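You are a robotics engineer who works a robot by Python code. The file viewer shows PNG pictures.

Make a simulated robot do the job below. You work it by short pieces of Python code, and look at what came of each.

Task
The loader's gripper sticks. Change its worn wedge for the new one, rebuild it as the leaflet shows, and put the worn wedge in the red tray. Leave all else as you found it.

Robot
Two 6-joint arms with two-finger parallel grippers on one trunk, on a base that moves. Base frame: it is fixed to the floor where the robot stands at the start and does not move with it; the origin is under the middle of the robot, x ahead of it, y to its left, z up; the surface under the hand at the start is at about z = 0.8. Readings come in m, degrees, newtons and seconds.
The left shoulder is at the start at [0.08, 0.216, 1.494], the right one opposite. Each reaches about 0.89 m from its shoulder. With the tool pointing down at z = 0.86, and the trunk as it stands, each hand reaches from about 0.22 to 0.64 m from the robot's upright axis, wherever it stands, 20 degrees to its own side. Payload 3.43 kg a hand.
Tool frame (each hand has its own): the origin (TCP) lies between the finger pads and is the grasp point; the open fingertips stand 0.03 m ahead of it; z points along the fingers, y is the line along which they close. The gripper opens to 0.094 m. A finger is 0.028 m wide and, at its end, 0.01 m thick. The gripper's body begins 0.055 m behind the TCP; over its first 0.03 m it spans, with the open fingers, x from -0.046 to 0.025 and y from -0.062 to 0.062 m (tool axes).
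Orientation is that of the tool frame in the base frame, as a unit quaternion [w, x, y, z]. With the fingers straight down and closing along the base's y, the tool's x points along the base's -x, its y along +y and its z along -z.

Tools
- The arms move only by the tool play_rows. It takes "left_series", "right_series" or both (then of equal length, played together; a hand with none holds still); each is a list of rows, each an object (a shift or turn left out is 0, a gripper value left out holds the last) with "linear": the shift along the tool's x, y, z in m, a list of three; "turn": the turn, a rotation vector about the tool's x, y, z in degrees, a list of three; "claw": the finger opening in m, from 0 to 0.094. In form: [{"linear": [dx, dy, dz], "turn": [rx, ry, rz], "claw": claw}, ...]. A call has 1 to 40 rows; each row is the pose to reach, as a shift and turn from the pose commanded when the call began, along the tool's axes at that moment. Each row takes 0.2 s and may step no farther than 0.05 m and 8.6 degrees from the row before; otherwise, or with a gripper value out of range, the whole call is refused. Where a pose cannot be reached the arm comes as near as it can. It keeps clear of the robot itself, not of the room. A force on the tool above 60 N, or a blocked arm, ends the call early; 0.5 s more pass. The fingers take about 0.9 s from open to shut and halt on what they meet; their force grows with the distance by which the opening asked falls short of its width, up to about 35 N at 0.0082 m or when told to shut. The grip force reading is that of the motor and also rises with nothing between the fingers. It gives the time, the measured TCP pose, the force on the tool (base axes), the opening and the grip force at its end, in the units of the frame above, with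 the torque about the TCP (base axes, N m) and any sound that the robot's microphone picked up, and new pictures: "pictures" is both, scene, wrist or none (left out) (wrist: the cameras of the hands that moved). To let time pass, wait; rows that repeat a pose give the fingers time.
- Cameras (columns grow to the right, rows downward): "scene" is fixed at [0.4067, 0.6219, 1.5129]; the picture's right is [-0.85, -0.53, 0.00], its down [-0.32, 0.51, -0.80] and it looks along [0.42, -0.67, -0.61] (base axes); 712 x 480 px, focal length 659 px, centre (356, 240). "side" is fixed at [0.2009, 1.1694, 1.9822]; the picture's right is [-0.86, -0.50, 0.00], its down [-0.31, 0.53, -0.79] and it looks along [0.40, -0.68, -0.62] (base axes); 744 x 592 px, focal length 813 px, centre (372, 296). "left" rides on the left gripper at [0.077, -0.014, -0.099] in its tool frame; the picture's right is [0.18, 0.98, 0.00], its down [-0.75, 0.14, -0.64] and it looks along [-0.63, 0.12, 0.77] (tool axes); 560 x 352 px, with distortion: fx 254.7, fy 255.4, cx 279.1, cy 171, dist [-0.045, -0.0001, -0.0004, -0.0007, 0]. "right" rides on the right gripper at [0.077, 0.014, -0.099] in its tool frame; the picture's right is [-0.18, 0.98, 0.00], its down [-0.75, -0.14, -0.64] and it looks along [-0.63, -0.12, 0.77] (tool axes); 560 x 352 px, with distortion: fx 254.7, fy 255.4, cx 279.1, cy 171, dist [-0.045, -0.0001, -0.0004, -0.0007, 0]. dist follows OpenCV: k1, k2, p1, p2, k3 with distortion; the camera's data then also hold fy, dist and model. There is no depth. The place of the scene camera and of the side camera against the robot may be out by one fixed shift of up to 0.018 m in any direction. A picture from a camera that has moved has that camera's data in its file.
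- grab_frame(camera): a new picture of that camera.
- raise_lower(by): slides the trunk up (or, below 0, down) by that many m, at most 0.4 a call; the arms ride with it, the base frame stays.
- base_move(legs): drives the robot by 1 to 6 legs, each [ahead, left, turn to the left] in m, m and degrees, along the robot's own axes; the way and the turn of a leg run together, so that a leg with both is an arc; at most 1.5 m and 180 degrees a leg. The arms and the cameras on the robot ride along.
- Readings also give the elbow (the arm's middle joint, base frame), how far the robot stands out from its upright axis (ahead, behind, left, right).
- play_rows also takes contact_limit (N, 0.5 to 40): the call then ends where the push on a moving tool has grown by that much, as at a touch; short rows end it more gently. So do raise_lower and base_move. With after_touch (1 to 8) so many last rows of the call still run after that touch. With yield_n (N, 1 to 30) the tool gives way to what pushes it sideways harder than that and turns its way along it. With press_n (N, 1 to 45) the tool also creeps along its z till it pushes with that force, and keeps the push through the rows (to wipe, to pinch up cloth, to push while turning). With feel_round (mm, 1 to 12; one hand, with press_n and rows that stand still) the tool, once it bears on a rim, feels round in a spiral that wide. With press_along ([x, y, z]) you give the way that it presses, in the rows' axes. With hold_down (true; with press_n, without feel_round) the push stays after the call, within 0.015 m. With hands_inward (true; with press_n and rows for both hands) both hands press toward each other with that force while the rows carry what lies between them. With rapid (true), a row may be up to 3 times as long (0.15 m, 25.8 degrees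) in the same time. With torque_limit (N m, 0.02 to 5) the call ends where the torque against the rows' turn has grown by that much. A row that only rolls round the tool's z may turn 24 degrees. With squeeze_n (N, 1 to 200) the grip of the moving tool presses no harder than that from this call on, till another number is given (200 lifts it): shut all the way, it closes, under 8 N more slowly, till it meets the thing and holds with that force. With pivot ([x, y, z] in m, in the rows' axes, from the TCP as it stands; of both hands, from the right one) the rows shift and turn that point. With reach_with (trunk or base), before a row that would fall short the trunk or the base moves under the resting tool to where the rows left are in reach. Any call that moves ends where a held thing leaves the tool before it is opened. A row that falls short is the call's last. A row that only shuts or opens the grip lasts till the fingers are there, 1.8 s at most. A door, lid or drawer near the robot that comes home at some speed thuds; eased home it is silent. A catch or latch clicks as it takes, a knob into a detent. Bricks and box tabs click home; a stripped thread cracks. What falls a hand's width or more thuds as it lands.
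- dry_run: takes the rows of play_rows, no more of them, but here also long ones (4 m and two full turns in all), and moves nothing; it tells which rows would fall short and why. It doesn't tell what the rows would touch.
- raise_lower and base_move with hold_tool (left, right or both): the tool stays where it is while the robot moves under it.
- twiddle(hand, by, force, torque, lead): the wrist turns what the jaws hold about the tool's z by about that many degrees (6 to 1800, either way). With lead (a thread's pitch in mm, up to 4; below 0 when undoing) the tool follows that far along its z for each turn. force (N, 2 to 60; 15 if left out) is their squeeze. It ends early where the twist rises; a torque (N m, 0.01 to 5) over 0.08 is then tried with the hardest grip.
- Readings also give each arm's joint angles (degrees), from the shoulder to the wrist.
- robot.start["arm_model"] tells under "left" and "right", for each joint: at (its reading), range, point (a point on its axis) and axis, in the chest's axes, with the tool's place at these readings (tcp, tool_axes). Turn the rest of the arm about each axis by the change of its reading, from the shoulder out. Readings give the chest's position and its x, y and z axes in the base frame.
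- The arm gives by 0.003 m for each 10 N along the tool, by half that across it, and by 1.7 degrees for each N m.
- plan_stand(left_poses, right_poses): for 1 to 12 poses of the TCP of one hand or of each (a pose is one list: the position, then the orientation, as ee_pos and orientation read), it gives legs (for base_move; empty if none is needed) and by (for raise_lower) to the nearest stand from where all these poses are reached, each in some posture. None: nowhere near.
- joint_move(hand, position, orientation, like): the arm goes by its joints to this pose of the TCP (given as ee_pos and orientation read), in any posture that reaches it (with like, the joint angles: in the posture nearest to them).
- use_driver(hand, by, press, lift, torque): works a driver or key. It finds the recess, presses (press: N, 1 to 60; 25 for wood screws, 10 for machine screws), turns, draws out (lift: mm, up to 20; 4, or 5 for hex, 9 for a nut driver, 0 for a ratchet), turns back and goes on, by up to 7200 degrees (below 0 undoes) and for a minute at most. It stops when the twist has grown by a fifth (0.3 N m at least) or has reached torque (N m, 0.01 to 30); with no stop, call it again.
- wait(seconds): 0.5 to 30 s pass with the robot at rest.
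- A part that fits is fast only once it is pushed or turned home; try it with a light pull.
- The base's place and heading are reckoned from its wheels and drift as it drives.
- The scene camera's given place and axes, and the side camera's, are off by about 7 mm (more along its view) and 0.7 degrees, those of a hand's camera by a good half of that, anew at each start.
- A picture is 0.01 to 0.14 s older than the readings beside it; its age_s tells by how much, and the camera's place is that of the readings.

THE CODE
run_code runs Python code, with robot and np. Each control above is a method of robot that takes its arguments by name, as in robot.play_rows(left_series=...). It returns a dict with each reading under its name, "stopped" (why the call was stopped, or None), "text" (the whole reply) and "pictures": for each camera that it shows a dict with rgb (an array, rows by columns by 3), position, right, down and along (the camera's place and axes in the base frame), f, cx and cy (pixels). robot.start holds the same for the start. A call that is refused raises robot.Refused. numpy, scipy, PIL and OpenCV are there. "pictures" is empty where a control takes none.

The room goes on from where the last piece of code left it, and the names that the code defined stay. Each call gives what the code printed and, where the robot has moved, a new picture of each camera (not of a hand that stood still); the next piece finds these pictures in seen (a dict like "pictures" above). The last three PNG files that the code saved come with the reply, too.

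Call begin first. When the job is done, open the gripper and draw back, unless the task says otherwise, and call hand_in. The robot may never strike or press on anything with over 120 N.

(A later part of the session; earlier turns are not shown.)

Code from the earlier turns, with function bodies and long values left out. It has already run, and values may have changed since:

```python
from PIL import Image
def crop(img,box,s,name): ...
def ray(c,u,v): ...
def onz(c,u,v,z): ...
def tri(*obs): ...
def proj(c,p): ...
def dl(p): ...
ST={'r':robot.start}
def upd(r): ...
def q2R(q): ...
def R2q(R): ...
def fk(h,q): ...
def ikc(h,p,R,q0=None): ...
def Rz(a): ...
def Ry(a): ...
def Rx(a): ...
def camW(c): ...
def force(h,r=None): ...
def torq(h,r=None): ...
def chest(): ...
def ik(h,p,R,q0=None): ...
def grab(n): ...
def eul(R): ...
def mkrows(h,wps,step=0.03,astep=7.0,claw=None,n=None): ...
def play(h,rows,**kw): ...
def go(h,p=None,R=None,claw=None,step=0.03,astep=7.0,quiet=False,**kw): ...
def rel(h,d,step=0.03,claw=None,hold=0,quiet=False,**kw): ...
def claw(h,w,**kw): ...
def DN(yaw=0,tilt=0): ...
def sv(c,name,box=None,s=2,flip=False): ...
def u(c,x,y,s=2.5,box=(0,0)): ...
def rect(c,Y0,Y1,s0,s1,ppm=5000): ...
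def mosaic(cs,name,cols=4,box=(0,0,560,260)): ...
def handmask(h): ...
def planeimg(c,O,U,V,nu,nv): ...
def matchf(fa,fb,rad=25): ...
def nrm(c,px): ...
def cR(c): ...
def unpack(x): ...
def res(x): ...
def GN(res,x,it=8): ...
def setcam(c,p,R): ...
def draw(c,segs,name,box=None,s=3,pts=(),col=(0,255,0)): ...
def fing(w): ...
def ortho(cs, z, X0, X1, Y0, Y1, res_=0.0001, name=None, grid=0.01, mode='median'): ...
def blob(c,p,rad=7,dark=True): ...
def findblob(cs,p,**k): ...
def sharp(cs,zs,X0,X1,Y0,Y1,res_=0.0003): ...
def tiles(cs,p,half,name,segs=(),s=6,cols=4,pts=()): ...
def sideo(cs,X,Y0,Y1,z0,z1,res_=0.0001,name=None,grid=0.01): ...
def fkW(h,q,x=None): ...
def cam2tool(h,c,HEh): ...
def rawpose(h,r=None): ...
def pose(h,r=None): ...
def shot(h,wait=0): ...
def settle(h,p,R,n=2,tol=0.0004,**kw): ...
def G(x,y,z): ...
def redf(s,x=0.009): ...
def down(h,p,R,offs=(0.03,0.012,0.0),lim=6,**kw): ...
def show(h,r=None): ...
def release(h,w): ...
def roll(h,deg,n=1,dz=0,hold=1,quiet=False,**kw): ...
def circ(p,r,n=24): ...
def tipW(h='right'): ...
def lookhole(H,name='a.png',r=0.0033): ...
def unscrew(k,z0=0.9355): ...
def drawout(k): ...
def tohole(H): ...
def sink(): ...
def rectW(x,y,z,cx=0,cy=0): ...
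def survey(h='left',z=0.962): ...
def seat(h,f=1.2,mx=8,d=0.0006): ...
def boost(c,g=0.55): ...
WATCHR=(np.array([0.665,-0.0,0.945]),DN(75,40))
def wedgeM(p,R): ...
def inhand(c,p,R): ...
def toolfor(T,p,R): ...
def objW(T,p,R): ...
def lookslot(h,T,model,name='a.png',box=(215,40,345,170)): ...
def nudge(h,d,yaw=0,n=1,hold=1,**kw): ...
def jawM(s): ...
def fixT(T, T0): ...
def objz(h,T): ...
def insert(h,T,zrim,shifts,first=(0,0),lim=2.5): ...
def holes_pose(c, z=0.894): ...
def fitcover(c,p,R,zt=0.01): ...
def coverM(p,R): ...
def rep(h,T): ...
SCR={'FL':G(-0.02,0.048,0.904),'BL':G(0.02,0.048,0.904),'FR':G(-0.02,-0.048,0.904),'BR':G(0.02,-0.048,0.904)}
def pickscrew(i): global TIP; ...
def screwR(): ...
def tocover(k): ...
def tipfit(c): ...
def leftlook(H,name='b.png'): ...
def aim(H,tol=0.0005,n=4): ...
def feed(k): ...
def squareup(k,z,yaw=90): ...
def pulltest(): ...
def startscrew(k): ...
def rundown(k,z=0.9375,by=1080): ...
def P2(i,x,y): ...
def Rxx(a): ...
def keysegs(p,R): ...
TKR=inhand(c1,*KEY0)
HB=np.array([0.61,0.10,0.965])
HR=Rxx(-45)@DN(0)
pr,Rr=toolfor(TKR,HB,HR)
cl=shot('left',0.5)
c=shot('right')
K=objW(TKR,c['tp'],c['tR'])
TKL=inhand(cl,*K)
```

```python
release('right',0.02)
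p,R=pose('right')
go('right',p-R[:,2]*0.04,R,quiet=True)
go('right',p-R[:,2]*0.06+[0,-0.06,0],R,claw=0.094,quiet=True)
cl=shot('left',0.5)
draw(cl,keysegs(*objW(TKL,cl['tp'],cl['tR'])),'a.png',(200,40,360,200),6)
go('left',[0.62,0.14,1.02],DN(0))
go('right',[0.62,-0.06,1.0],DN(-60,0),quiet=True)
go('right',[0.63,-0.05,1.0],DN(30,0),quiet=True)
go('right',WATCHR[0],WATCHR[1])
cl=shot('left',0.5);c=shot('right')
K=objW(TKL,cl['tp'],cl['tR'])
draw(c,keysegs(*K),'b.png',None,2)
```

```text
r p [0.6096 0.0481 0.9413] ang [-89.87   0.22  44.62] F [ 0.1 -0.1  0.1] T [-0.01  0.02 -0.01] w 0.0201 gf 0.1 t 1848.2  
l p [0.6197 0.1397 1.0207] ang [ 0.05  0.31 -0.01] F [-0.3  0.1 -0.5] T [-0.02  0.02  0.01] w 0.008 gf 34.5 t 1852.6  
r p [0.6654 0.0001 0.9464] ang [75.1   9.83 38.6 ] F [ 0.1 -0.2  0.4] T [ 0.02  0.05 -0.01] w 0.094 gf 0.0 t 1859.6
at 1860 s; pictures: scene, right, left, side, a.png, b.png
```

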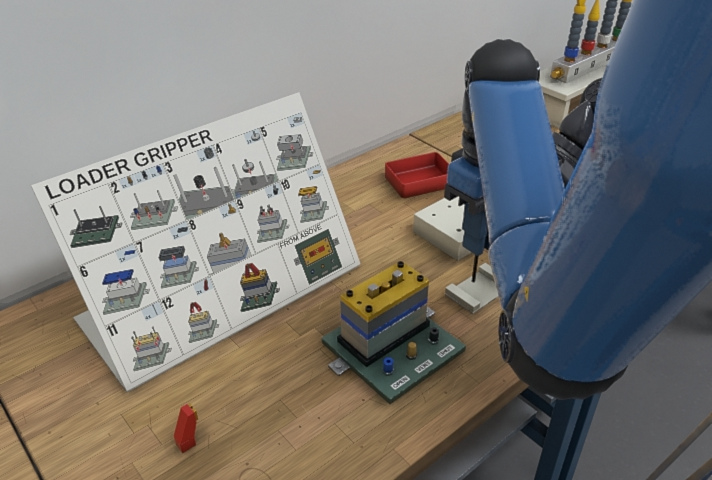

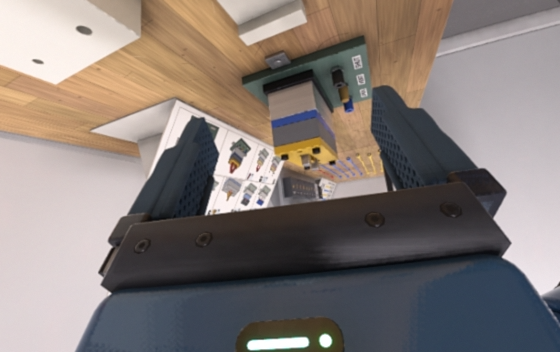

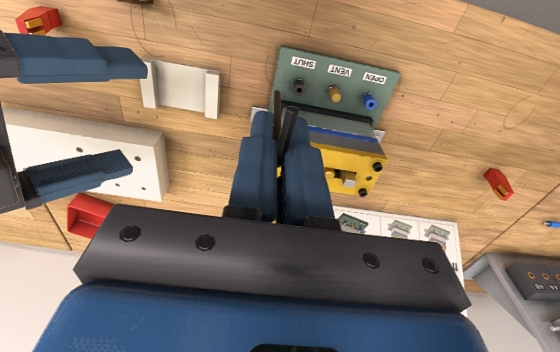

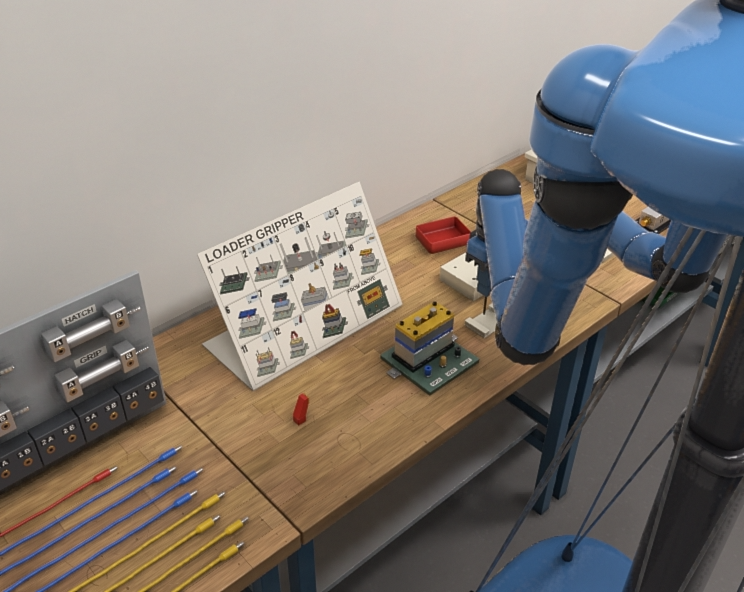

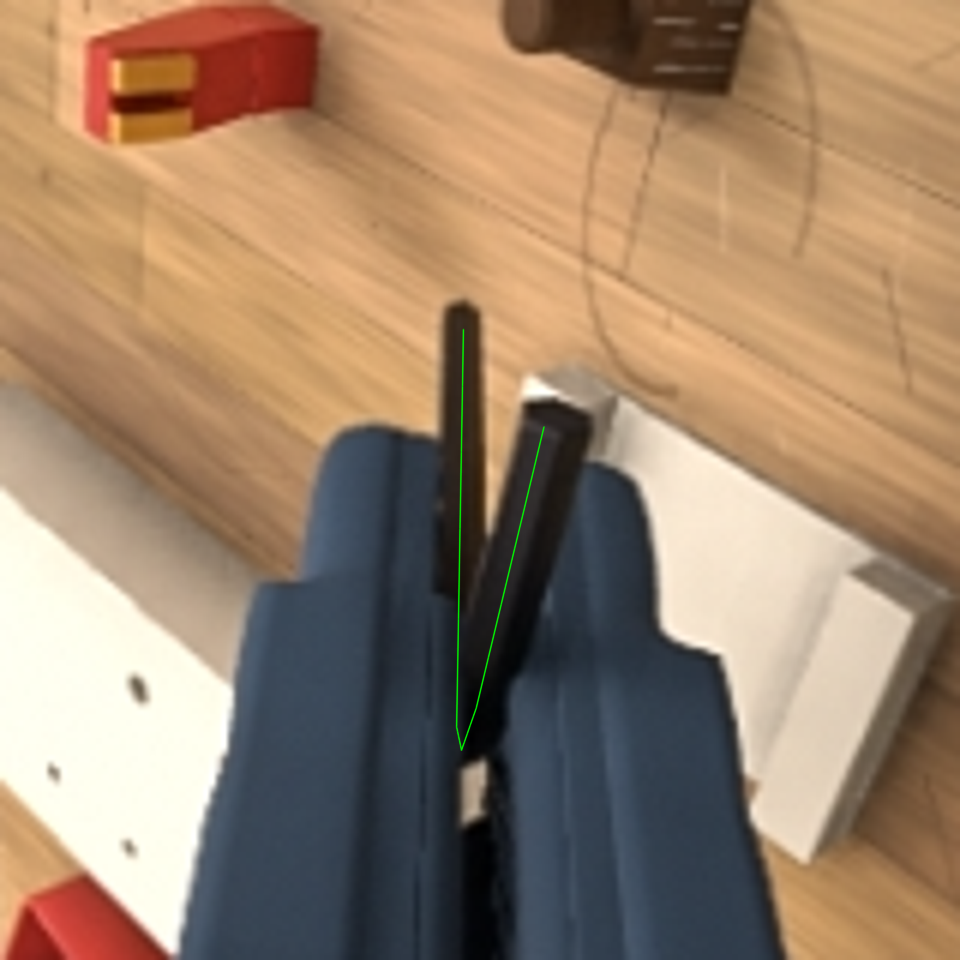

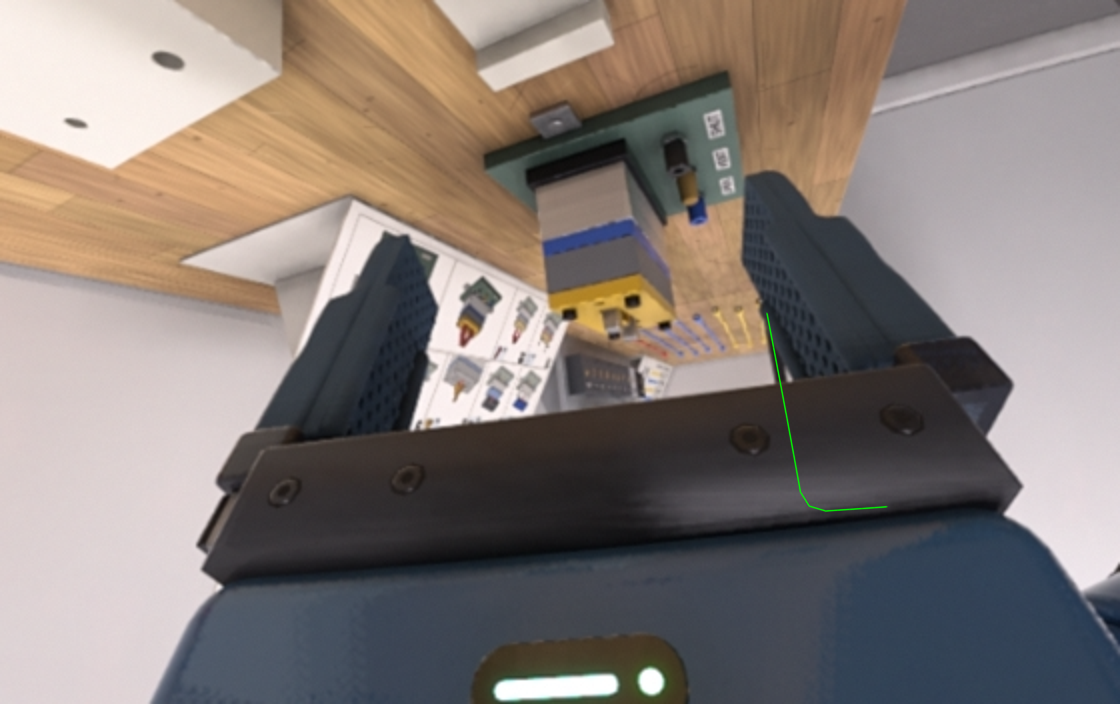

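```python
TIP=TKL[0]+TKL[1]@np.array([0,0,0.0925]);print(TIP)
def tipW(p=None,R=None):
    if p is None: p,R=pose('left')
    return p+R@TIP
def gotip(q,R,**kw): return go('left',np.array(q)-R@TIP,R,**kw)
def head(k,z=0.9092): return [circ(np.array([SCR[k][0],SCR[k][1],z]),0.00425)]
gotip([SCR['FR'][0],SCR['FR'][1],0.935],DN(0),quiet=True)
go('right',[0.68,0.075,0.945],DN(75,38))
gotip([SCR['FR'][0],SCR['FR'][1],0.914],DN(0),contact_limit=2)
def look(k,name='a.png'):
    cl=shot('left',0.5);c=shot('right')
    t=tipW(cl['tp'],cl['tR']);print('tip',t)
    sg=head(k)+[circ(t,0.0022),[t,t-cl['tR'][:,2]*0.02]]
    H=[SCR[k][0],SCR[k][1],0.910];ims=[]
    for s_ in (sg,[]):
        row=[]
        for cc in (cl,c):
            u,v=np.round(np.ravel(proj(cc,H))).astype(int);row.append(draw(cc,s_,None,(u-25,v-22,u+25,v+22),12))
        ims.append(np.hstack(row))
    Image.fromarray(np.vstack(ims)).save(name);return cl,c
cl,c=look('FR')
```

```text
[-0.0005 -0.0003  0.0881]
r p [0.6799 0.076  0.9444] ang [75.02  9.17 36.71] F [-0.   1.  -0.1] T [-0.03  0.   -0.03] w 0.094 gf 0.0 t 1862.3  
l p [0.6895 0.1673 1.0008] ang [-0.31 -0.15  0.1 ] F [-0.3  0.4 -0.1] T [-0.01 -0.    0.  ] w 0.008 gf 34.9 t 1863.5  
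tip [0.69   0.1671 0.9129]
at 1864 s; pictures: scene, right, left, side, a.png
```

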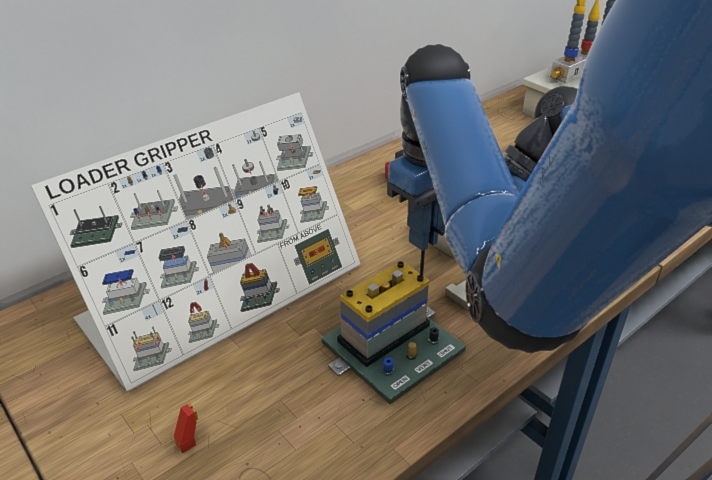

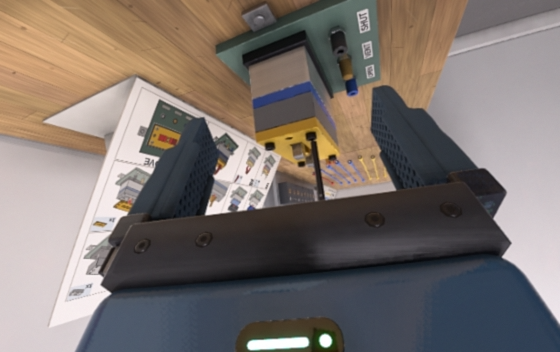

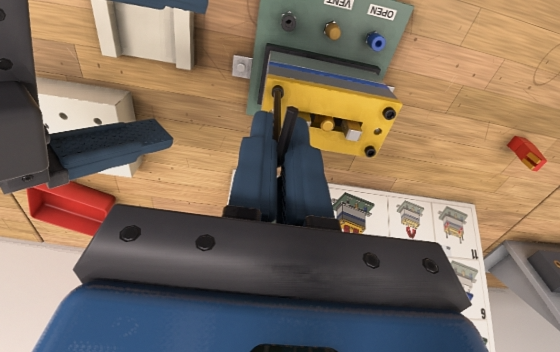

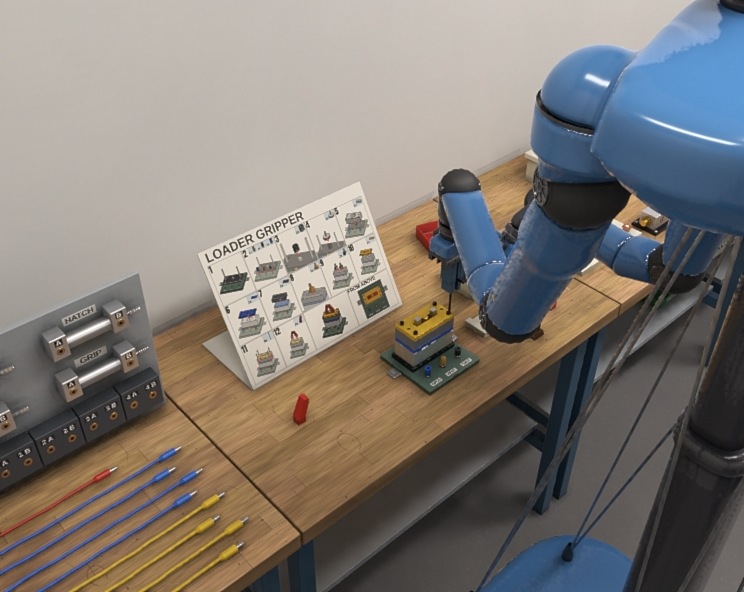

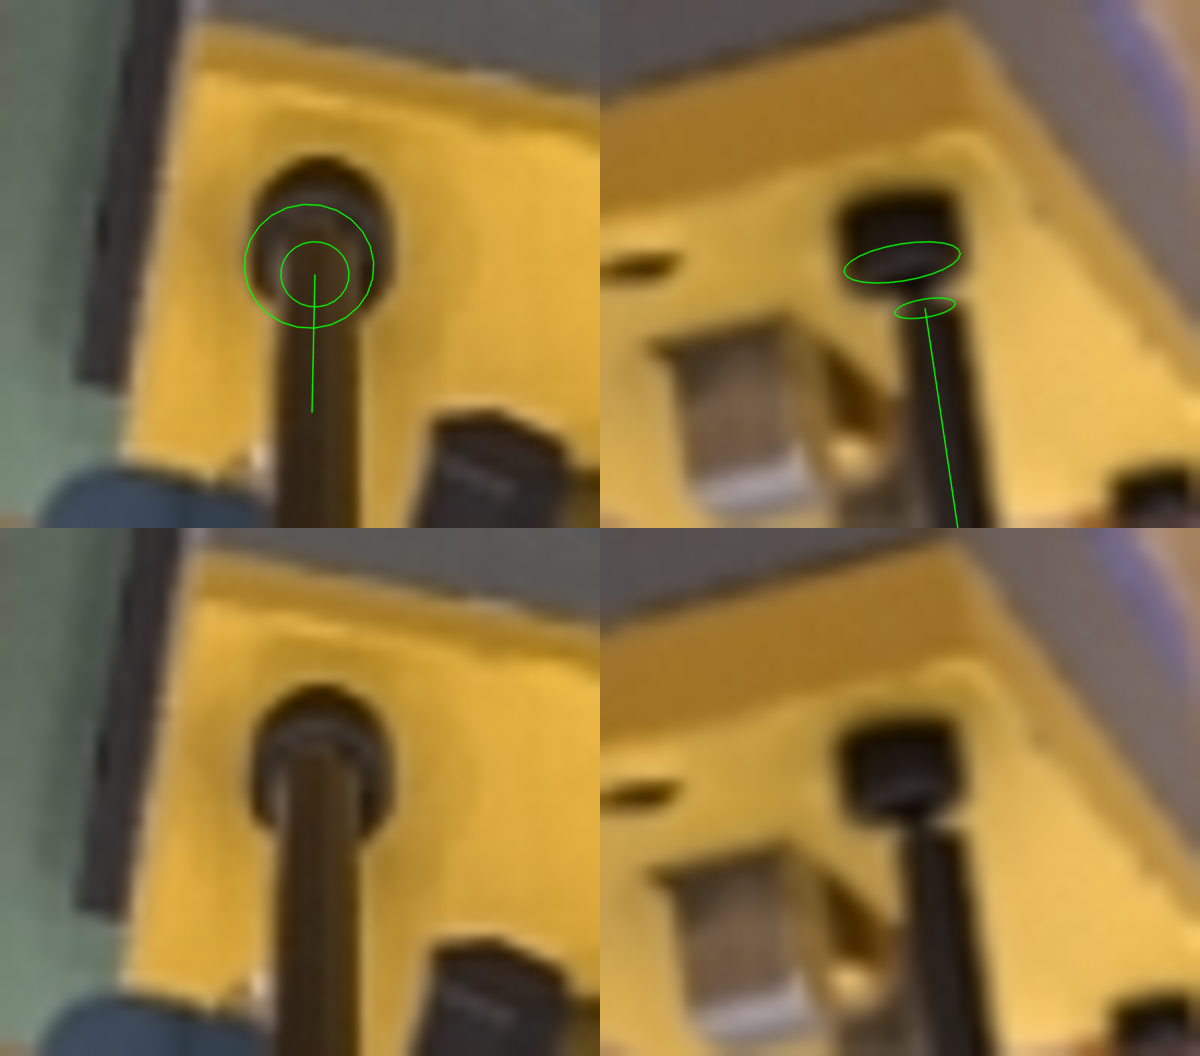

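```python
TIP=TIP+[0.0007,0.00025,0]
LO=np.array([0,0.0008,0])
def tgt(k,z): return np.array([SCR[k][0],SCR[k][1],z])+LO
def centre(k,z,yaw=0,n=4,tol=0.0004):
    for i in range(n):
        gotip(tgt(k,z),DN(yaw),quiet=True,contact_limit=3)
        e=tipW()-tgt(k,z);print(' e',(e*1000).round(1),end='')
        if np.linalg.norm(e[:2])<tol: break
    print()
centre('FR',0.912)
cl,c=look('FR')
r=rel('left',[0,0,-0.007],step=0.001,hold=2,contact_limit=3);print(tipW())
cl,c=look('FR','b.png')
```

```text
e [ 0.9 -0.3  1.1] e [0.2 0.1 0.5]
tip [0.6918 0.1679 0.912 ]
l p [0.6926 0.1671 0.9983] ang [ 0.18 -0.13  0.06] F [-0.5 -0.8  1.6] T [-0.01  0.03 -0.01] w 0.008 gf 35.2 t 1867.1 TOUCH in row 5 ( 
[0.6922 0.1672 0.9103]
tip [0.6922 0.1673 0.9101]
at 1868 s; pictures: scene, left, side, a.png, b.png
```

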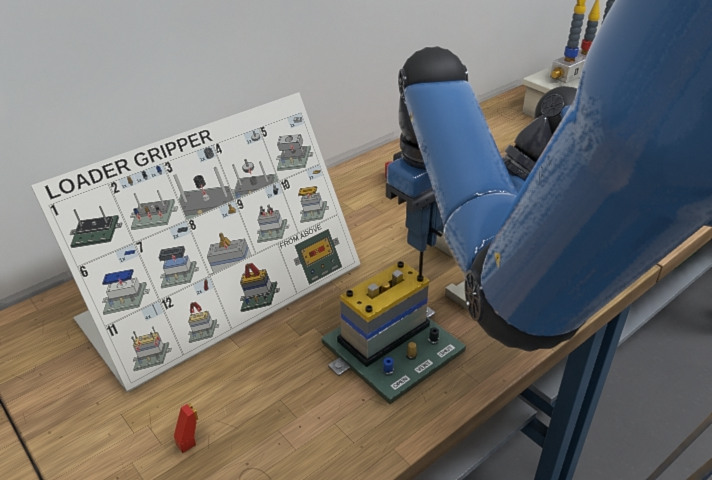

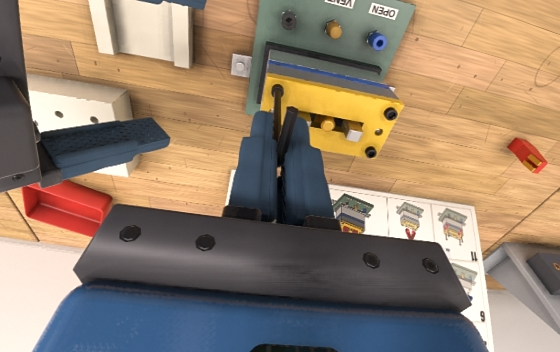

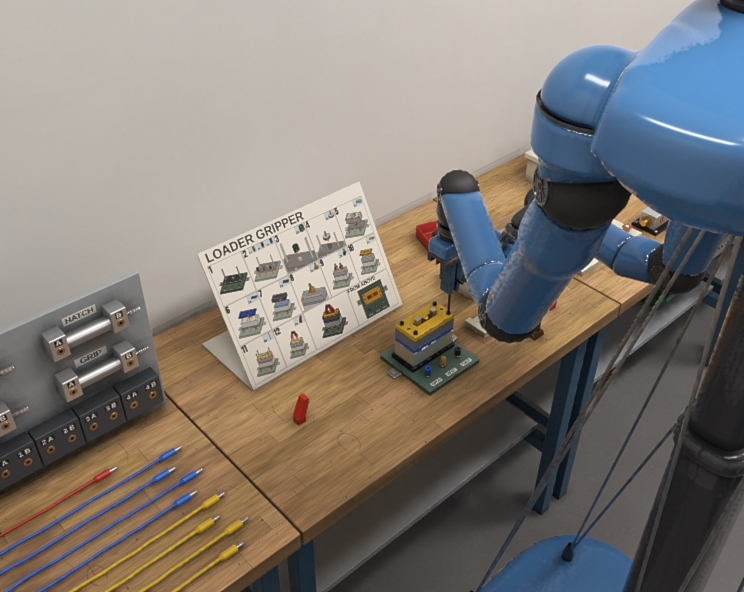

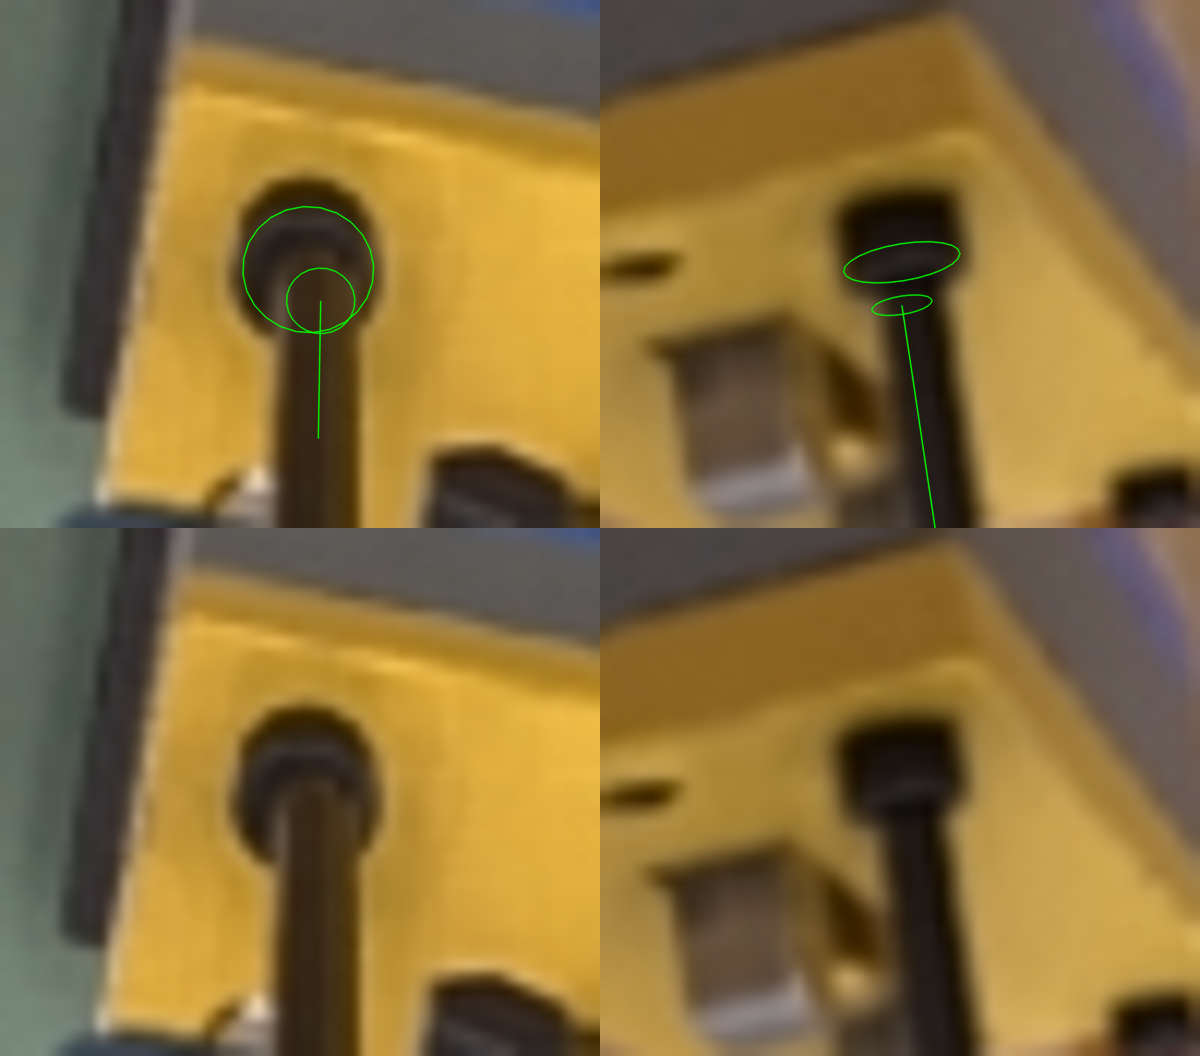

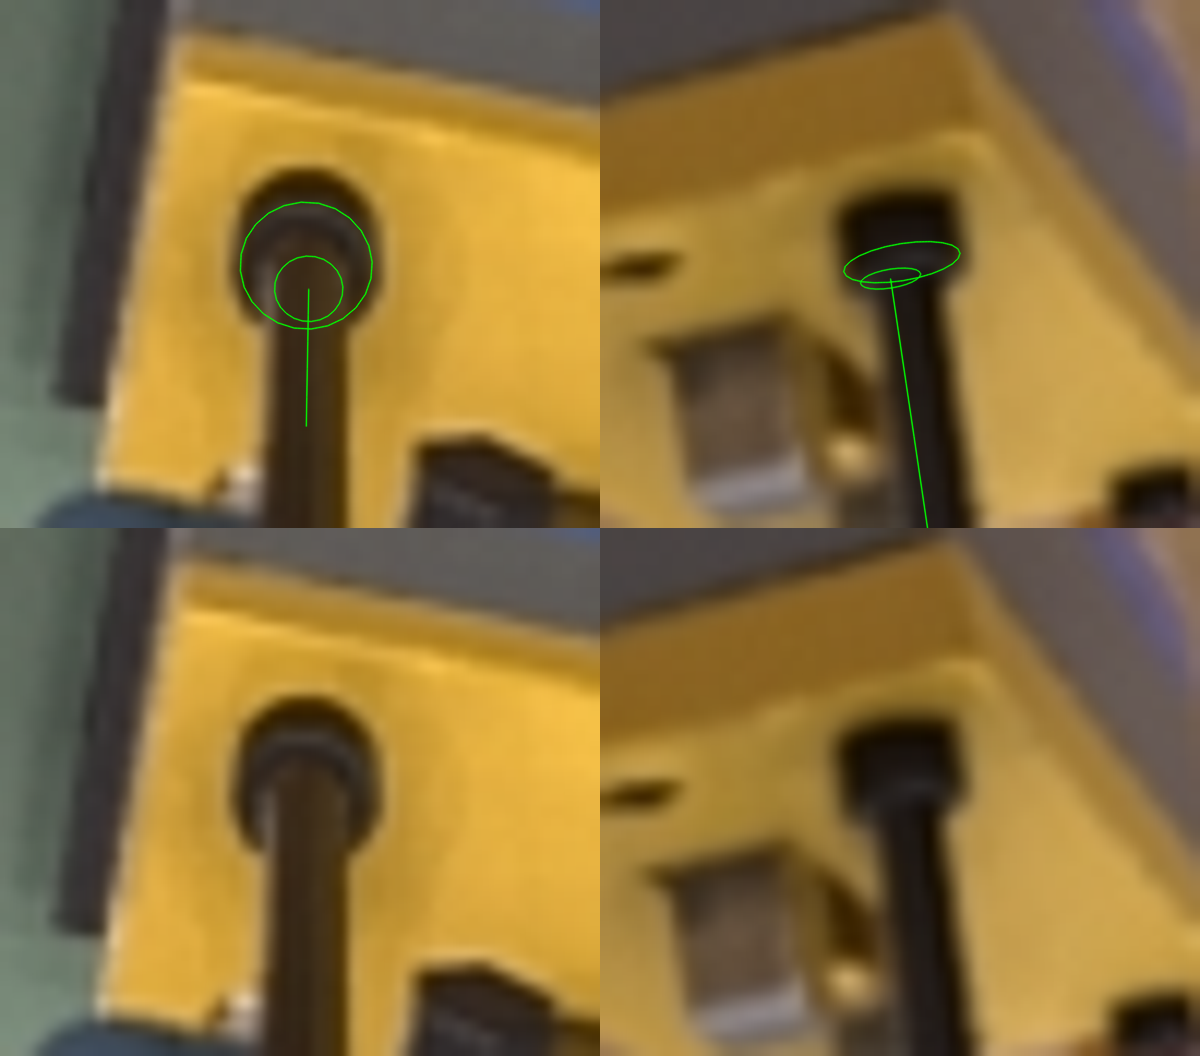

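```python
def turnkey(deg,n,press=5,tl=0.25):
    rows=[{'turn':[0,0,deg*i/n]} for i in range(1,n+1)]
    kw=dict(pivot=[float(x) for x in TIP])
    if press: kw['press_n']=press
    if tl: kw['torque_limit']=tl
    r=play('left',rows,**kw);show('left');print('  tip',tipW());return r
for i in range(4):
    r=turnkey(20,10)
    if r['stopped']: break
cl,c=look('FR')
```

```text
l p [0.691  0.1669 0.9948] ang [-19.88  -0.15  -0.16] F [-1.   0.4  3.2] T [ 0.02 -0.02  0.01] w 0.008 gf 34.7 t 1869.9  
  tip [0.6905 0.1667 0.9068]
l p [0.6914 0.1673 0.9954] ang [-39.51   0.19  -0.13] F [-1.1 -1.1  5.1] T [0.15 0.02 0.23] w 0.0085 gf 35.2 t 1872.2  
  tip [0.6915 0.1672 0.9073]
l p [0.6918 0.1676 0.9951] ang [-59.36   0.52  -0.09] F [-0.9 -1.9  4.2] T [ 0.07 -0.08  0.29] w 0.0086 gf 35.2 t 1874.6  
  tip [0.6925 0.1677 0.9071]
l p [0.6917 0.167  0.9947] ang [-79.28   0.32   0.1 ] F [-1.2 -1.7  5.5] T [ 0.06 -0.14  0.26] w 0.0087 gf 35.3 t 1877.1  
  tip [0.6922 0.1674 0.9066]
tip [0.6917 0.1679 0.9066]
at 1878 s; pictures: scene, left, side, a.png
```

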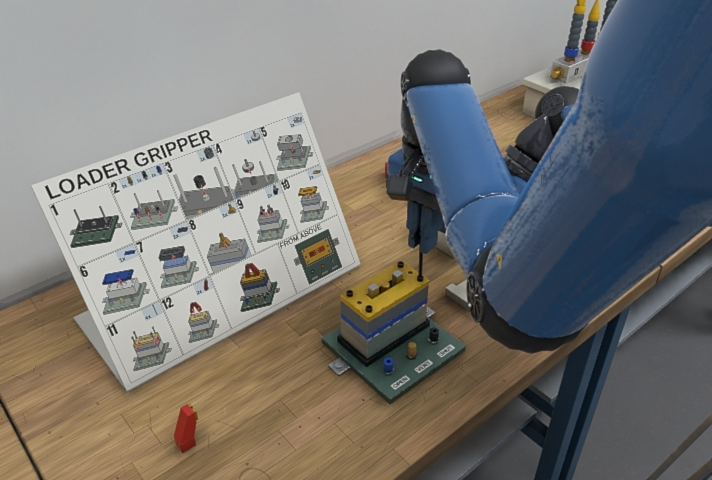

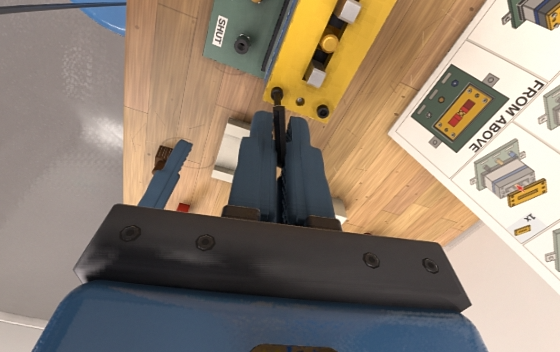

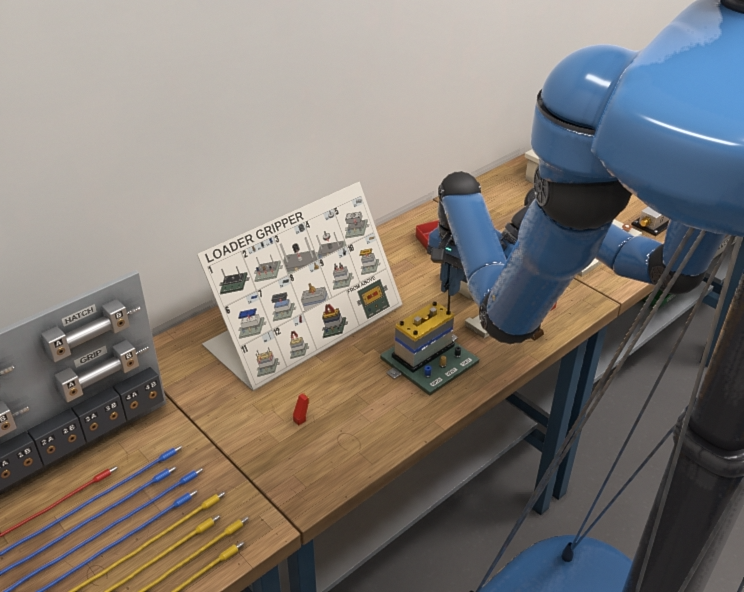

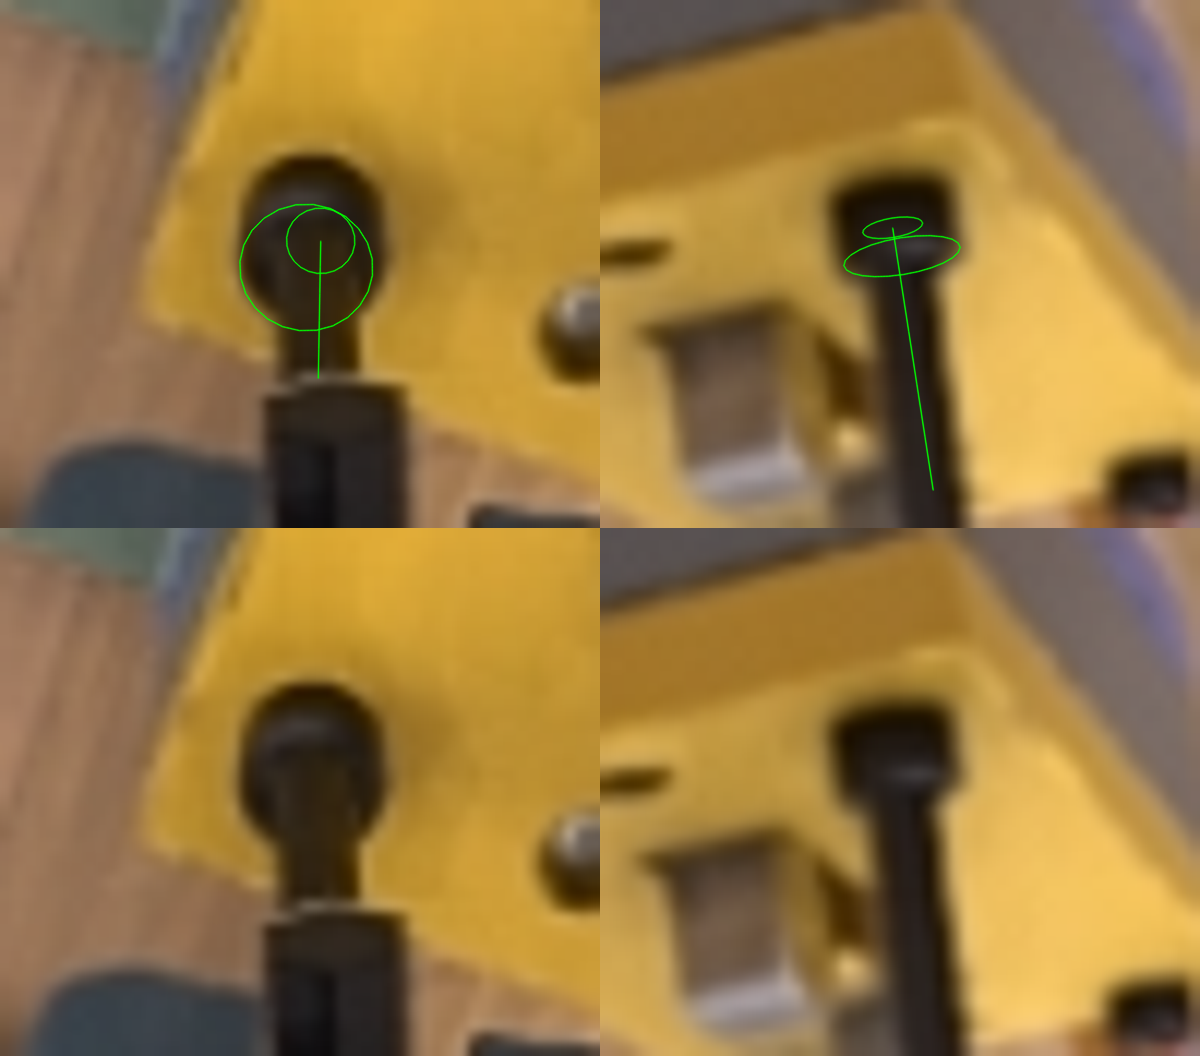

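```python
def mt(n=5):
    T=[];F=[]
    for i in range(n):
        upd(robot.wait(seconds=0.5));T.append(torq('left'));F.append(force('left'))
    return np.mean(T,0).round(3),np.mean(F,0).round(2)
print(mt())
def legang(name=None):
    c=shot('left');return draw(c,keysegs(*objW(TKL,c['tp'],c['tR'])),name,(240,70,320,190),6)
ims=[legang()]
r=turnkey(15,8,tl=0.12);print(mt());ims.append(legang())
Image.fromarray(np.hstack(ims)).save('a.png')
print(ST['r']['left_joint angles'])
```

```text
(array([ 0.058, -0.114,  0.226]), array([-0.69, -0.46,  5.38]))
l p [0.6918 0.1671 0.9949] ang [-94.33   0.44   0.01] F [-1.4  0.3  5.5] T [ 0.07 -0.14  0.33] w 0.0088 gf 34.8 t 1883.8  
  tip [0.6925 0.1673 0.9068]
(array([ 0.028, -0.117,  0.268]), array([-0.55, -0.43,  5.16]))
[-31.7, 19.1, 0.0, 84.0, -0.3, -102.9, -62.8]
at 1886 s; pictures: scene, left, side, a.png
```

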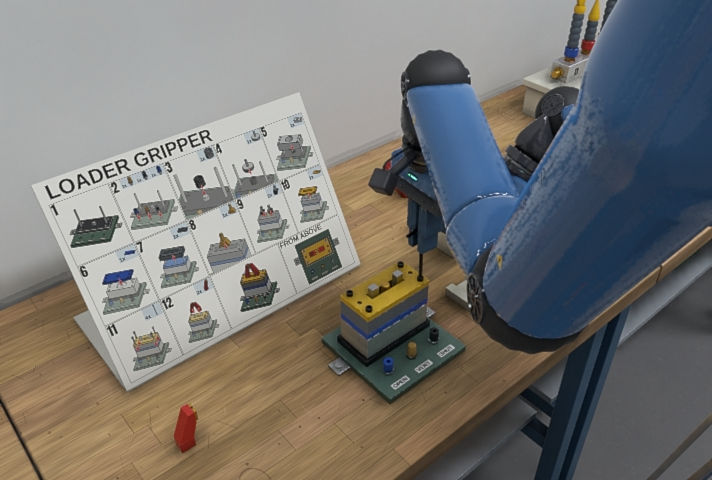

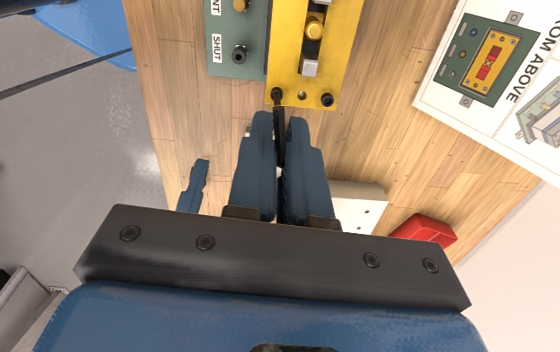

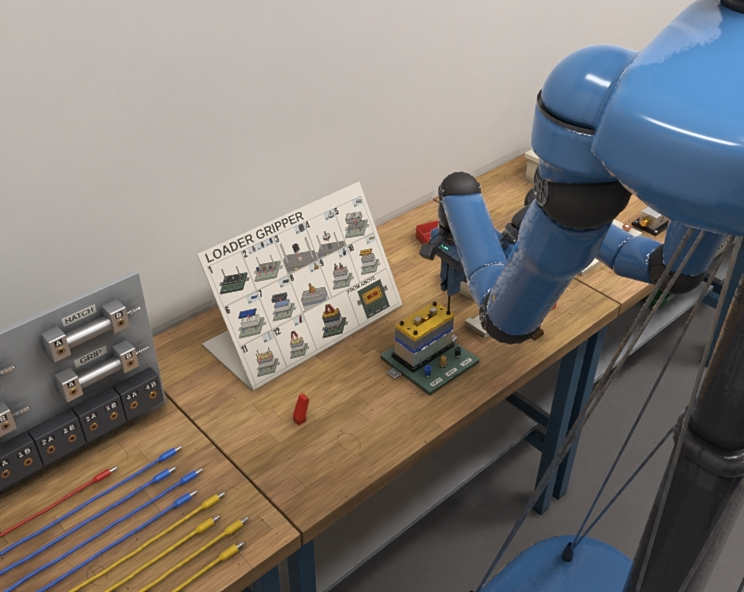

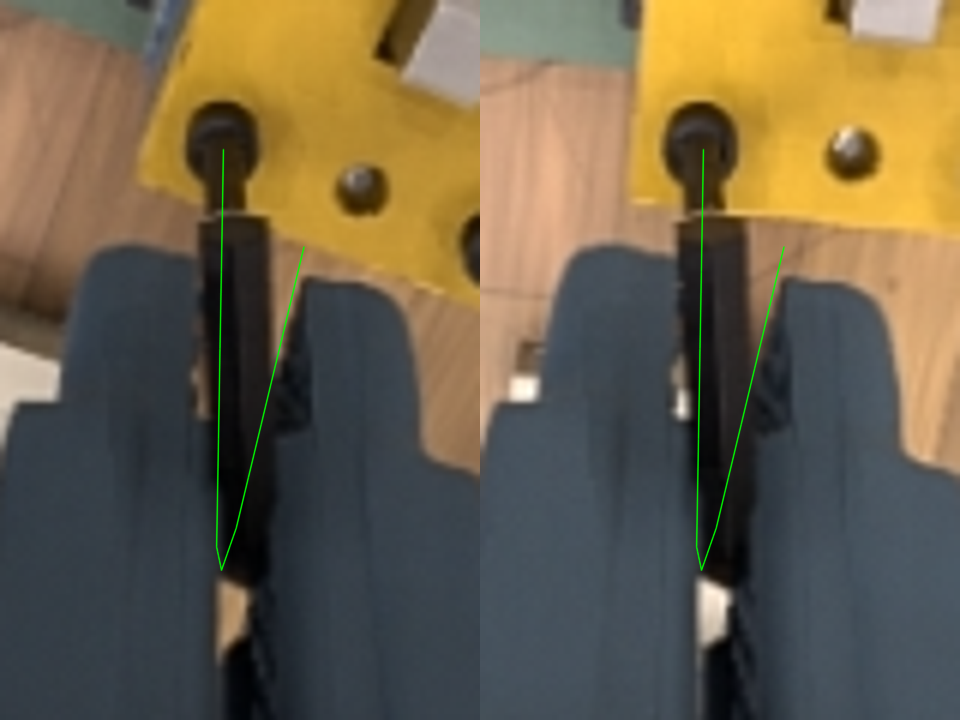

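```python
ims=[]
for i in range(3):
    r=turnkey(15,8,tl=0.15);t0=torq('left')[2];m=mt(3);print(m);ims.append(legang())
    if r['stopped'] or m[0][2]>0.33 or ST['r']['left_gripper_width']>0.0102: break
Image.fromarray(np.hstack(ims)).save('a.png')
```

```text
l p [0.6918 0.1674 0.9945] ang [-109.09    0.3    -0.17] F [-1.7 -1.5  5.5] T [-0.01 -0.2   0.39] w 0.0087 gf 34.9 t 1889.8  
  tip [0.6923 0.1673 0.9064]
(array([-0.033, -0.147,  0.347]), array([-2.04, -0.42,  4.53]))
at 1891 s; pictures: scene, left, side, a.png
```

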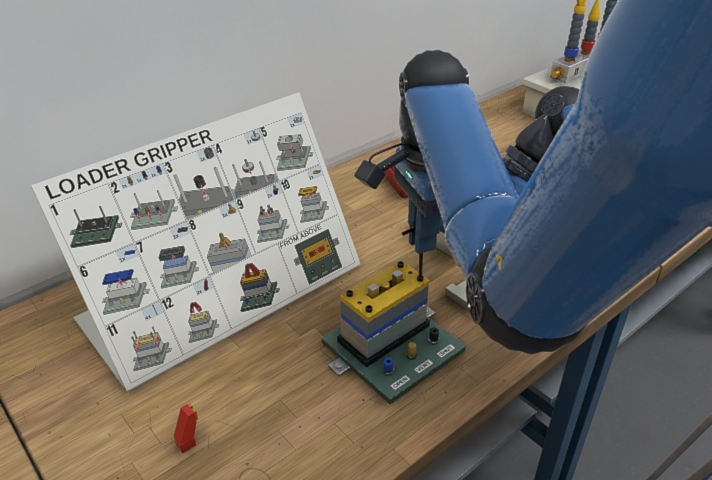

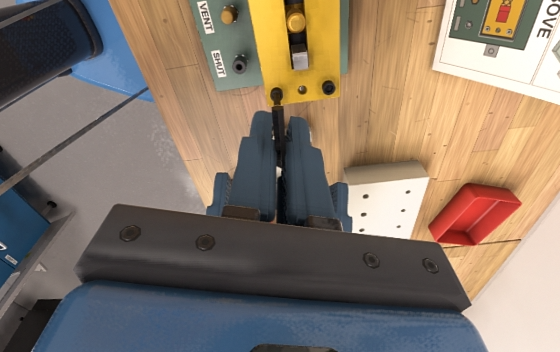

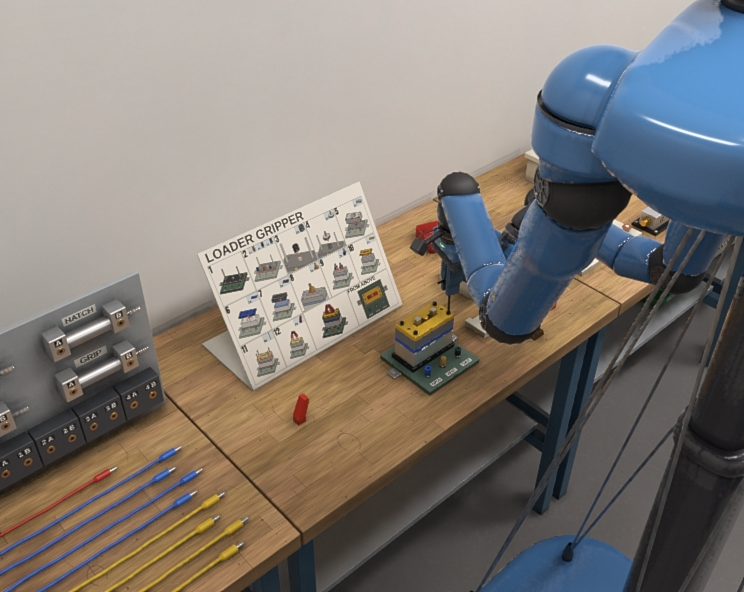

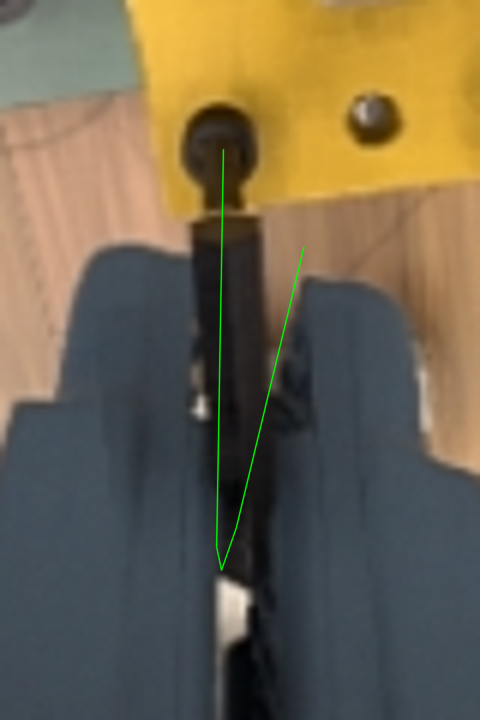

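```python
def keyout():
    for i in range(6):
        r=play('left',[{'turn':[0,0,-1.5]},{'turn':[0,0,-3]},{'turn':[0,0,-3]}],pivot=[float(x) for x in TIP]);t=torq('left')[2];print(' Tz %.2f'%t,end='')
        if t<0.07: break
    print()
    r=rel('left',[0,0,0.008],step=0.002,hold=1,contact_limit=14)
    if r['stopped']: return r
    return rel('left',[0,0,0.018],quiet=True)
r=keyout()
if not r['stopped']:
    t=tipW();gotip([t[0],t[1],0.932],DN(-50),quiet=True);gotip([t[0],t[1],0.932],DN(20),quiet=True)
    legang('b.png')
    gotip(tgt('BL',0.932),DN(20),quiet=True)
    go('right',[0.735,0.10,0.945],DN(85,38))
    centre('BL',0.913,20)
    cl,c=look('BL')
```

```text
Tz 0.13 Tz 0.03
l p [0.6915 0.1673 1.0016] ang [-104.08    0.08    0.21] F [ 0.3 -0.4  0. ] T [ 0.01 -0.01  0.  ] w 0.008 gf 35.2 t 1894.2  
r p [0.7366 0.0994 0.9433] ang [85.21  3.24 37.93] F [ 0.9 -1.4 -0.2] T [0.   0.   0.03] w 0.094 gf 0.2 t 1902.3  
 e [-1.  -0.6  0.2] e [-0.1 -0.1 -0.1]
tip [0.7315 0.2633 0.9131]
at 1905 s; pictures: scene, right, left, side, b.png, a.png
```

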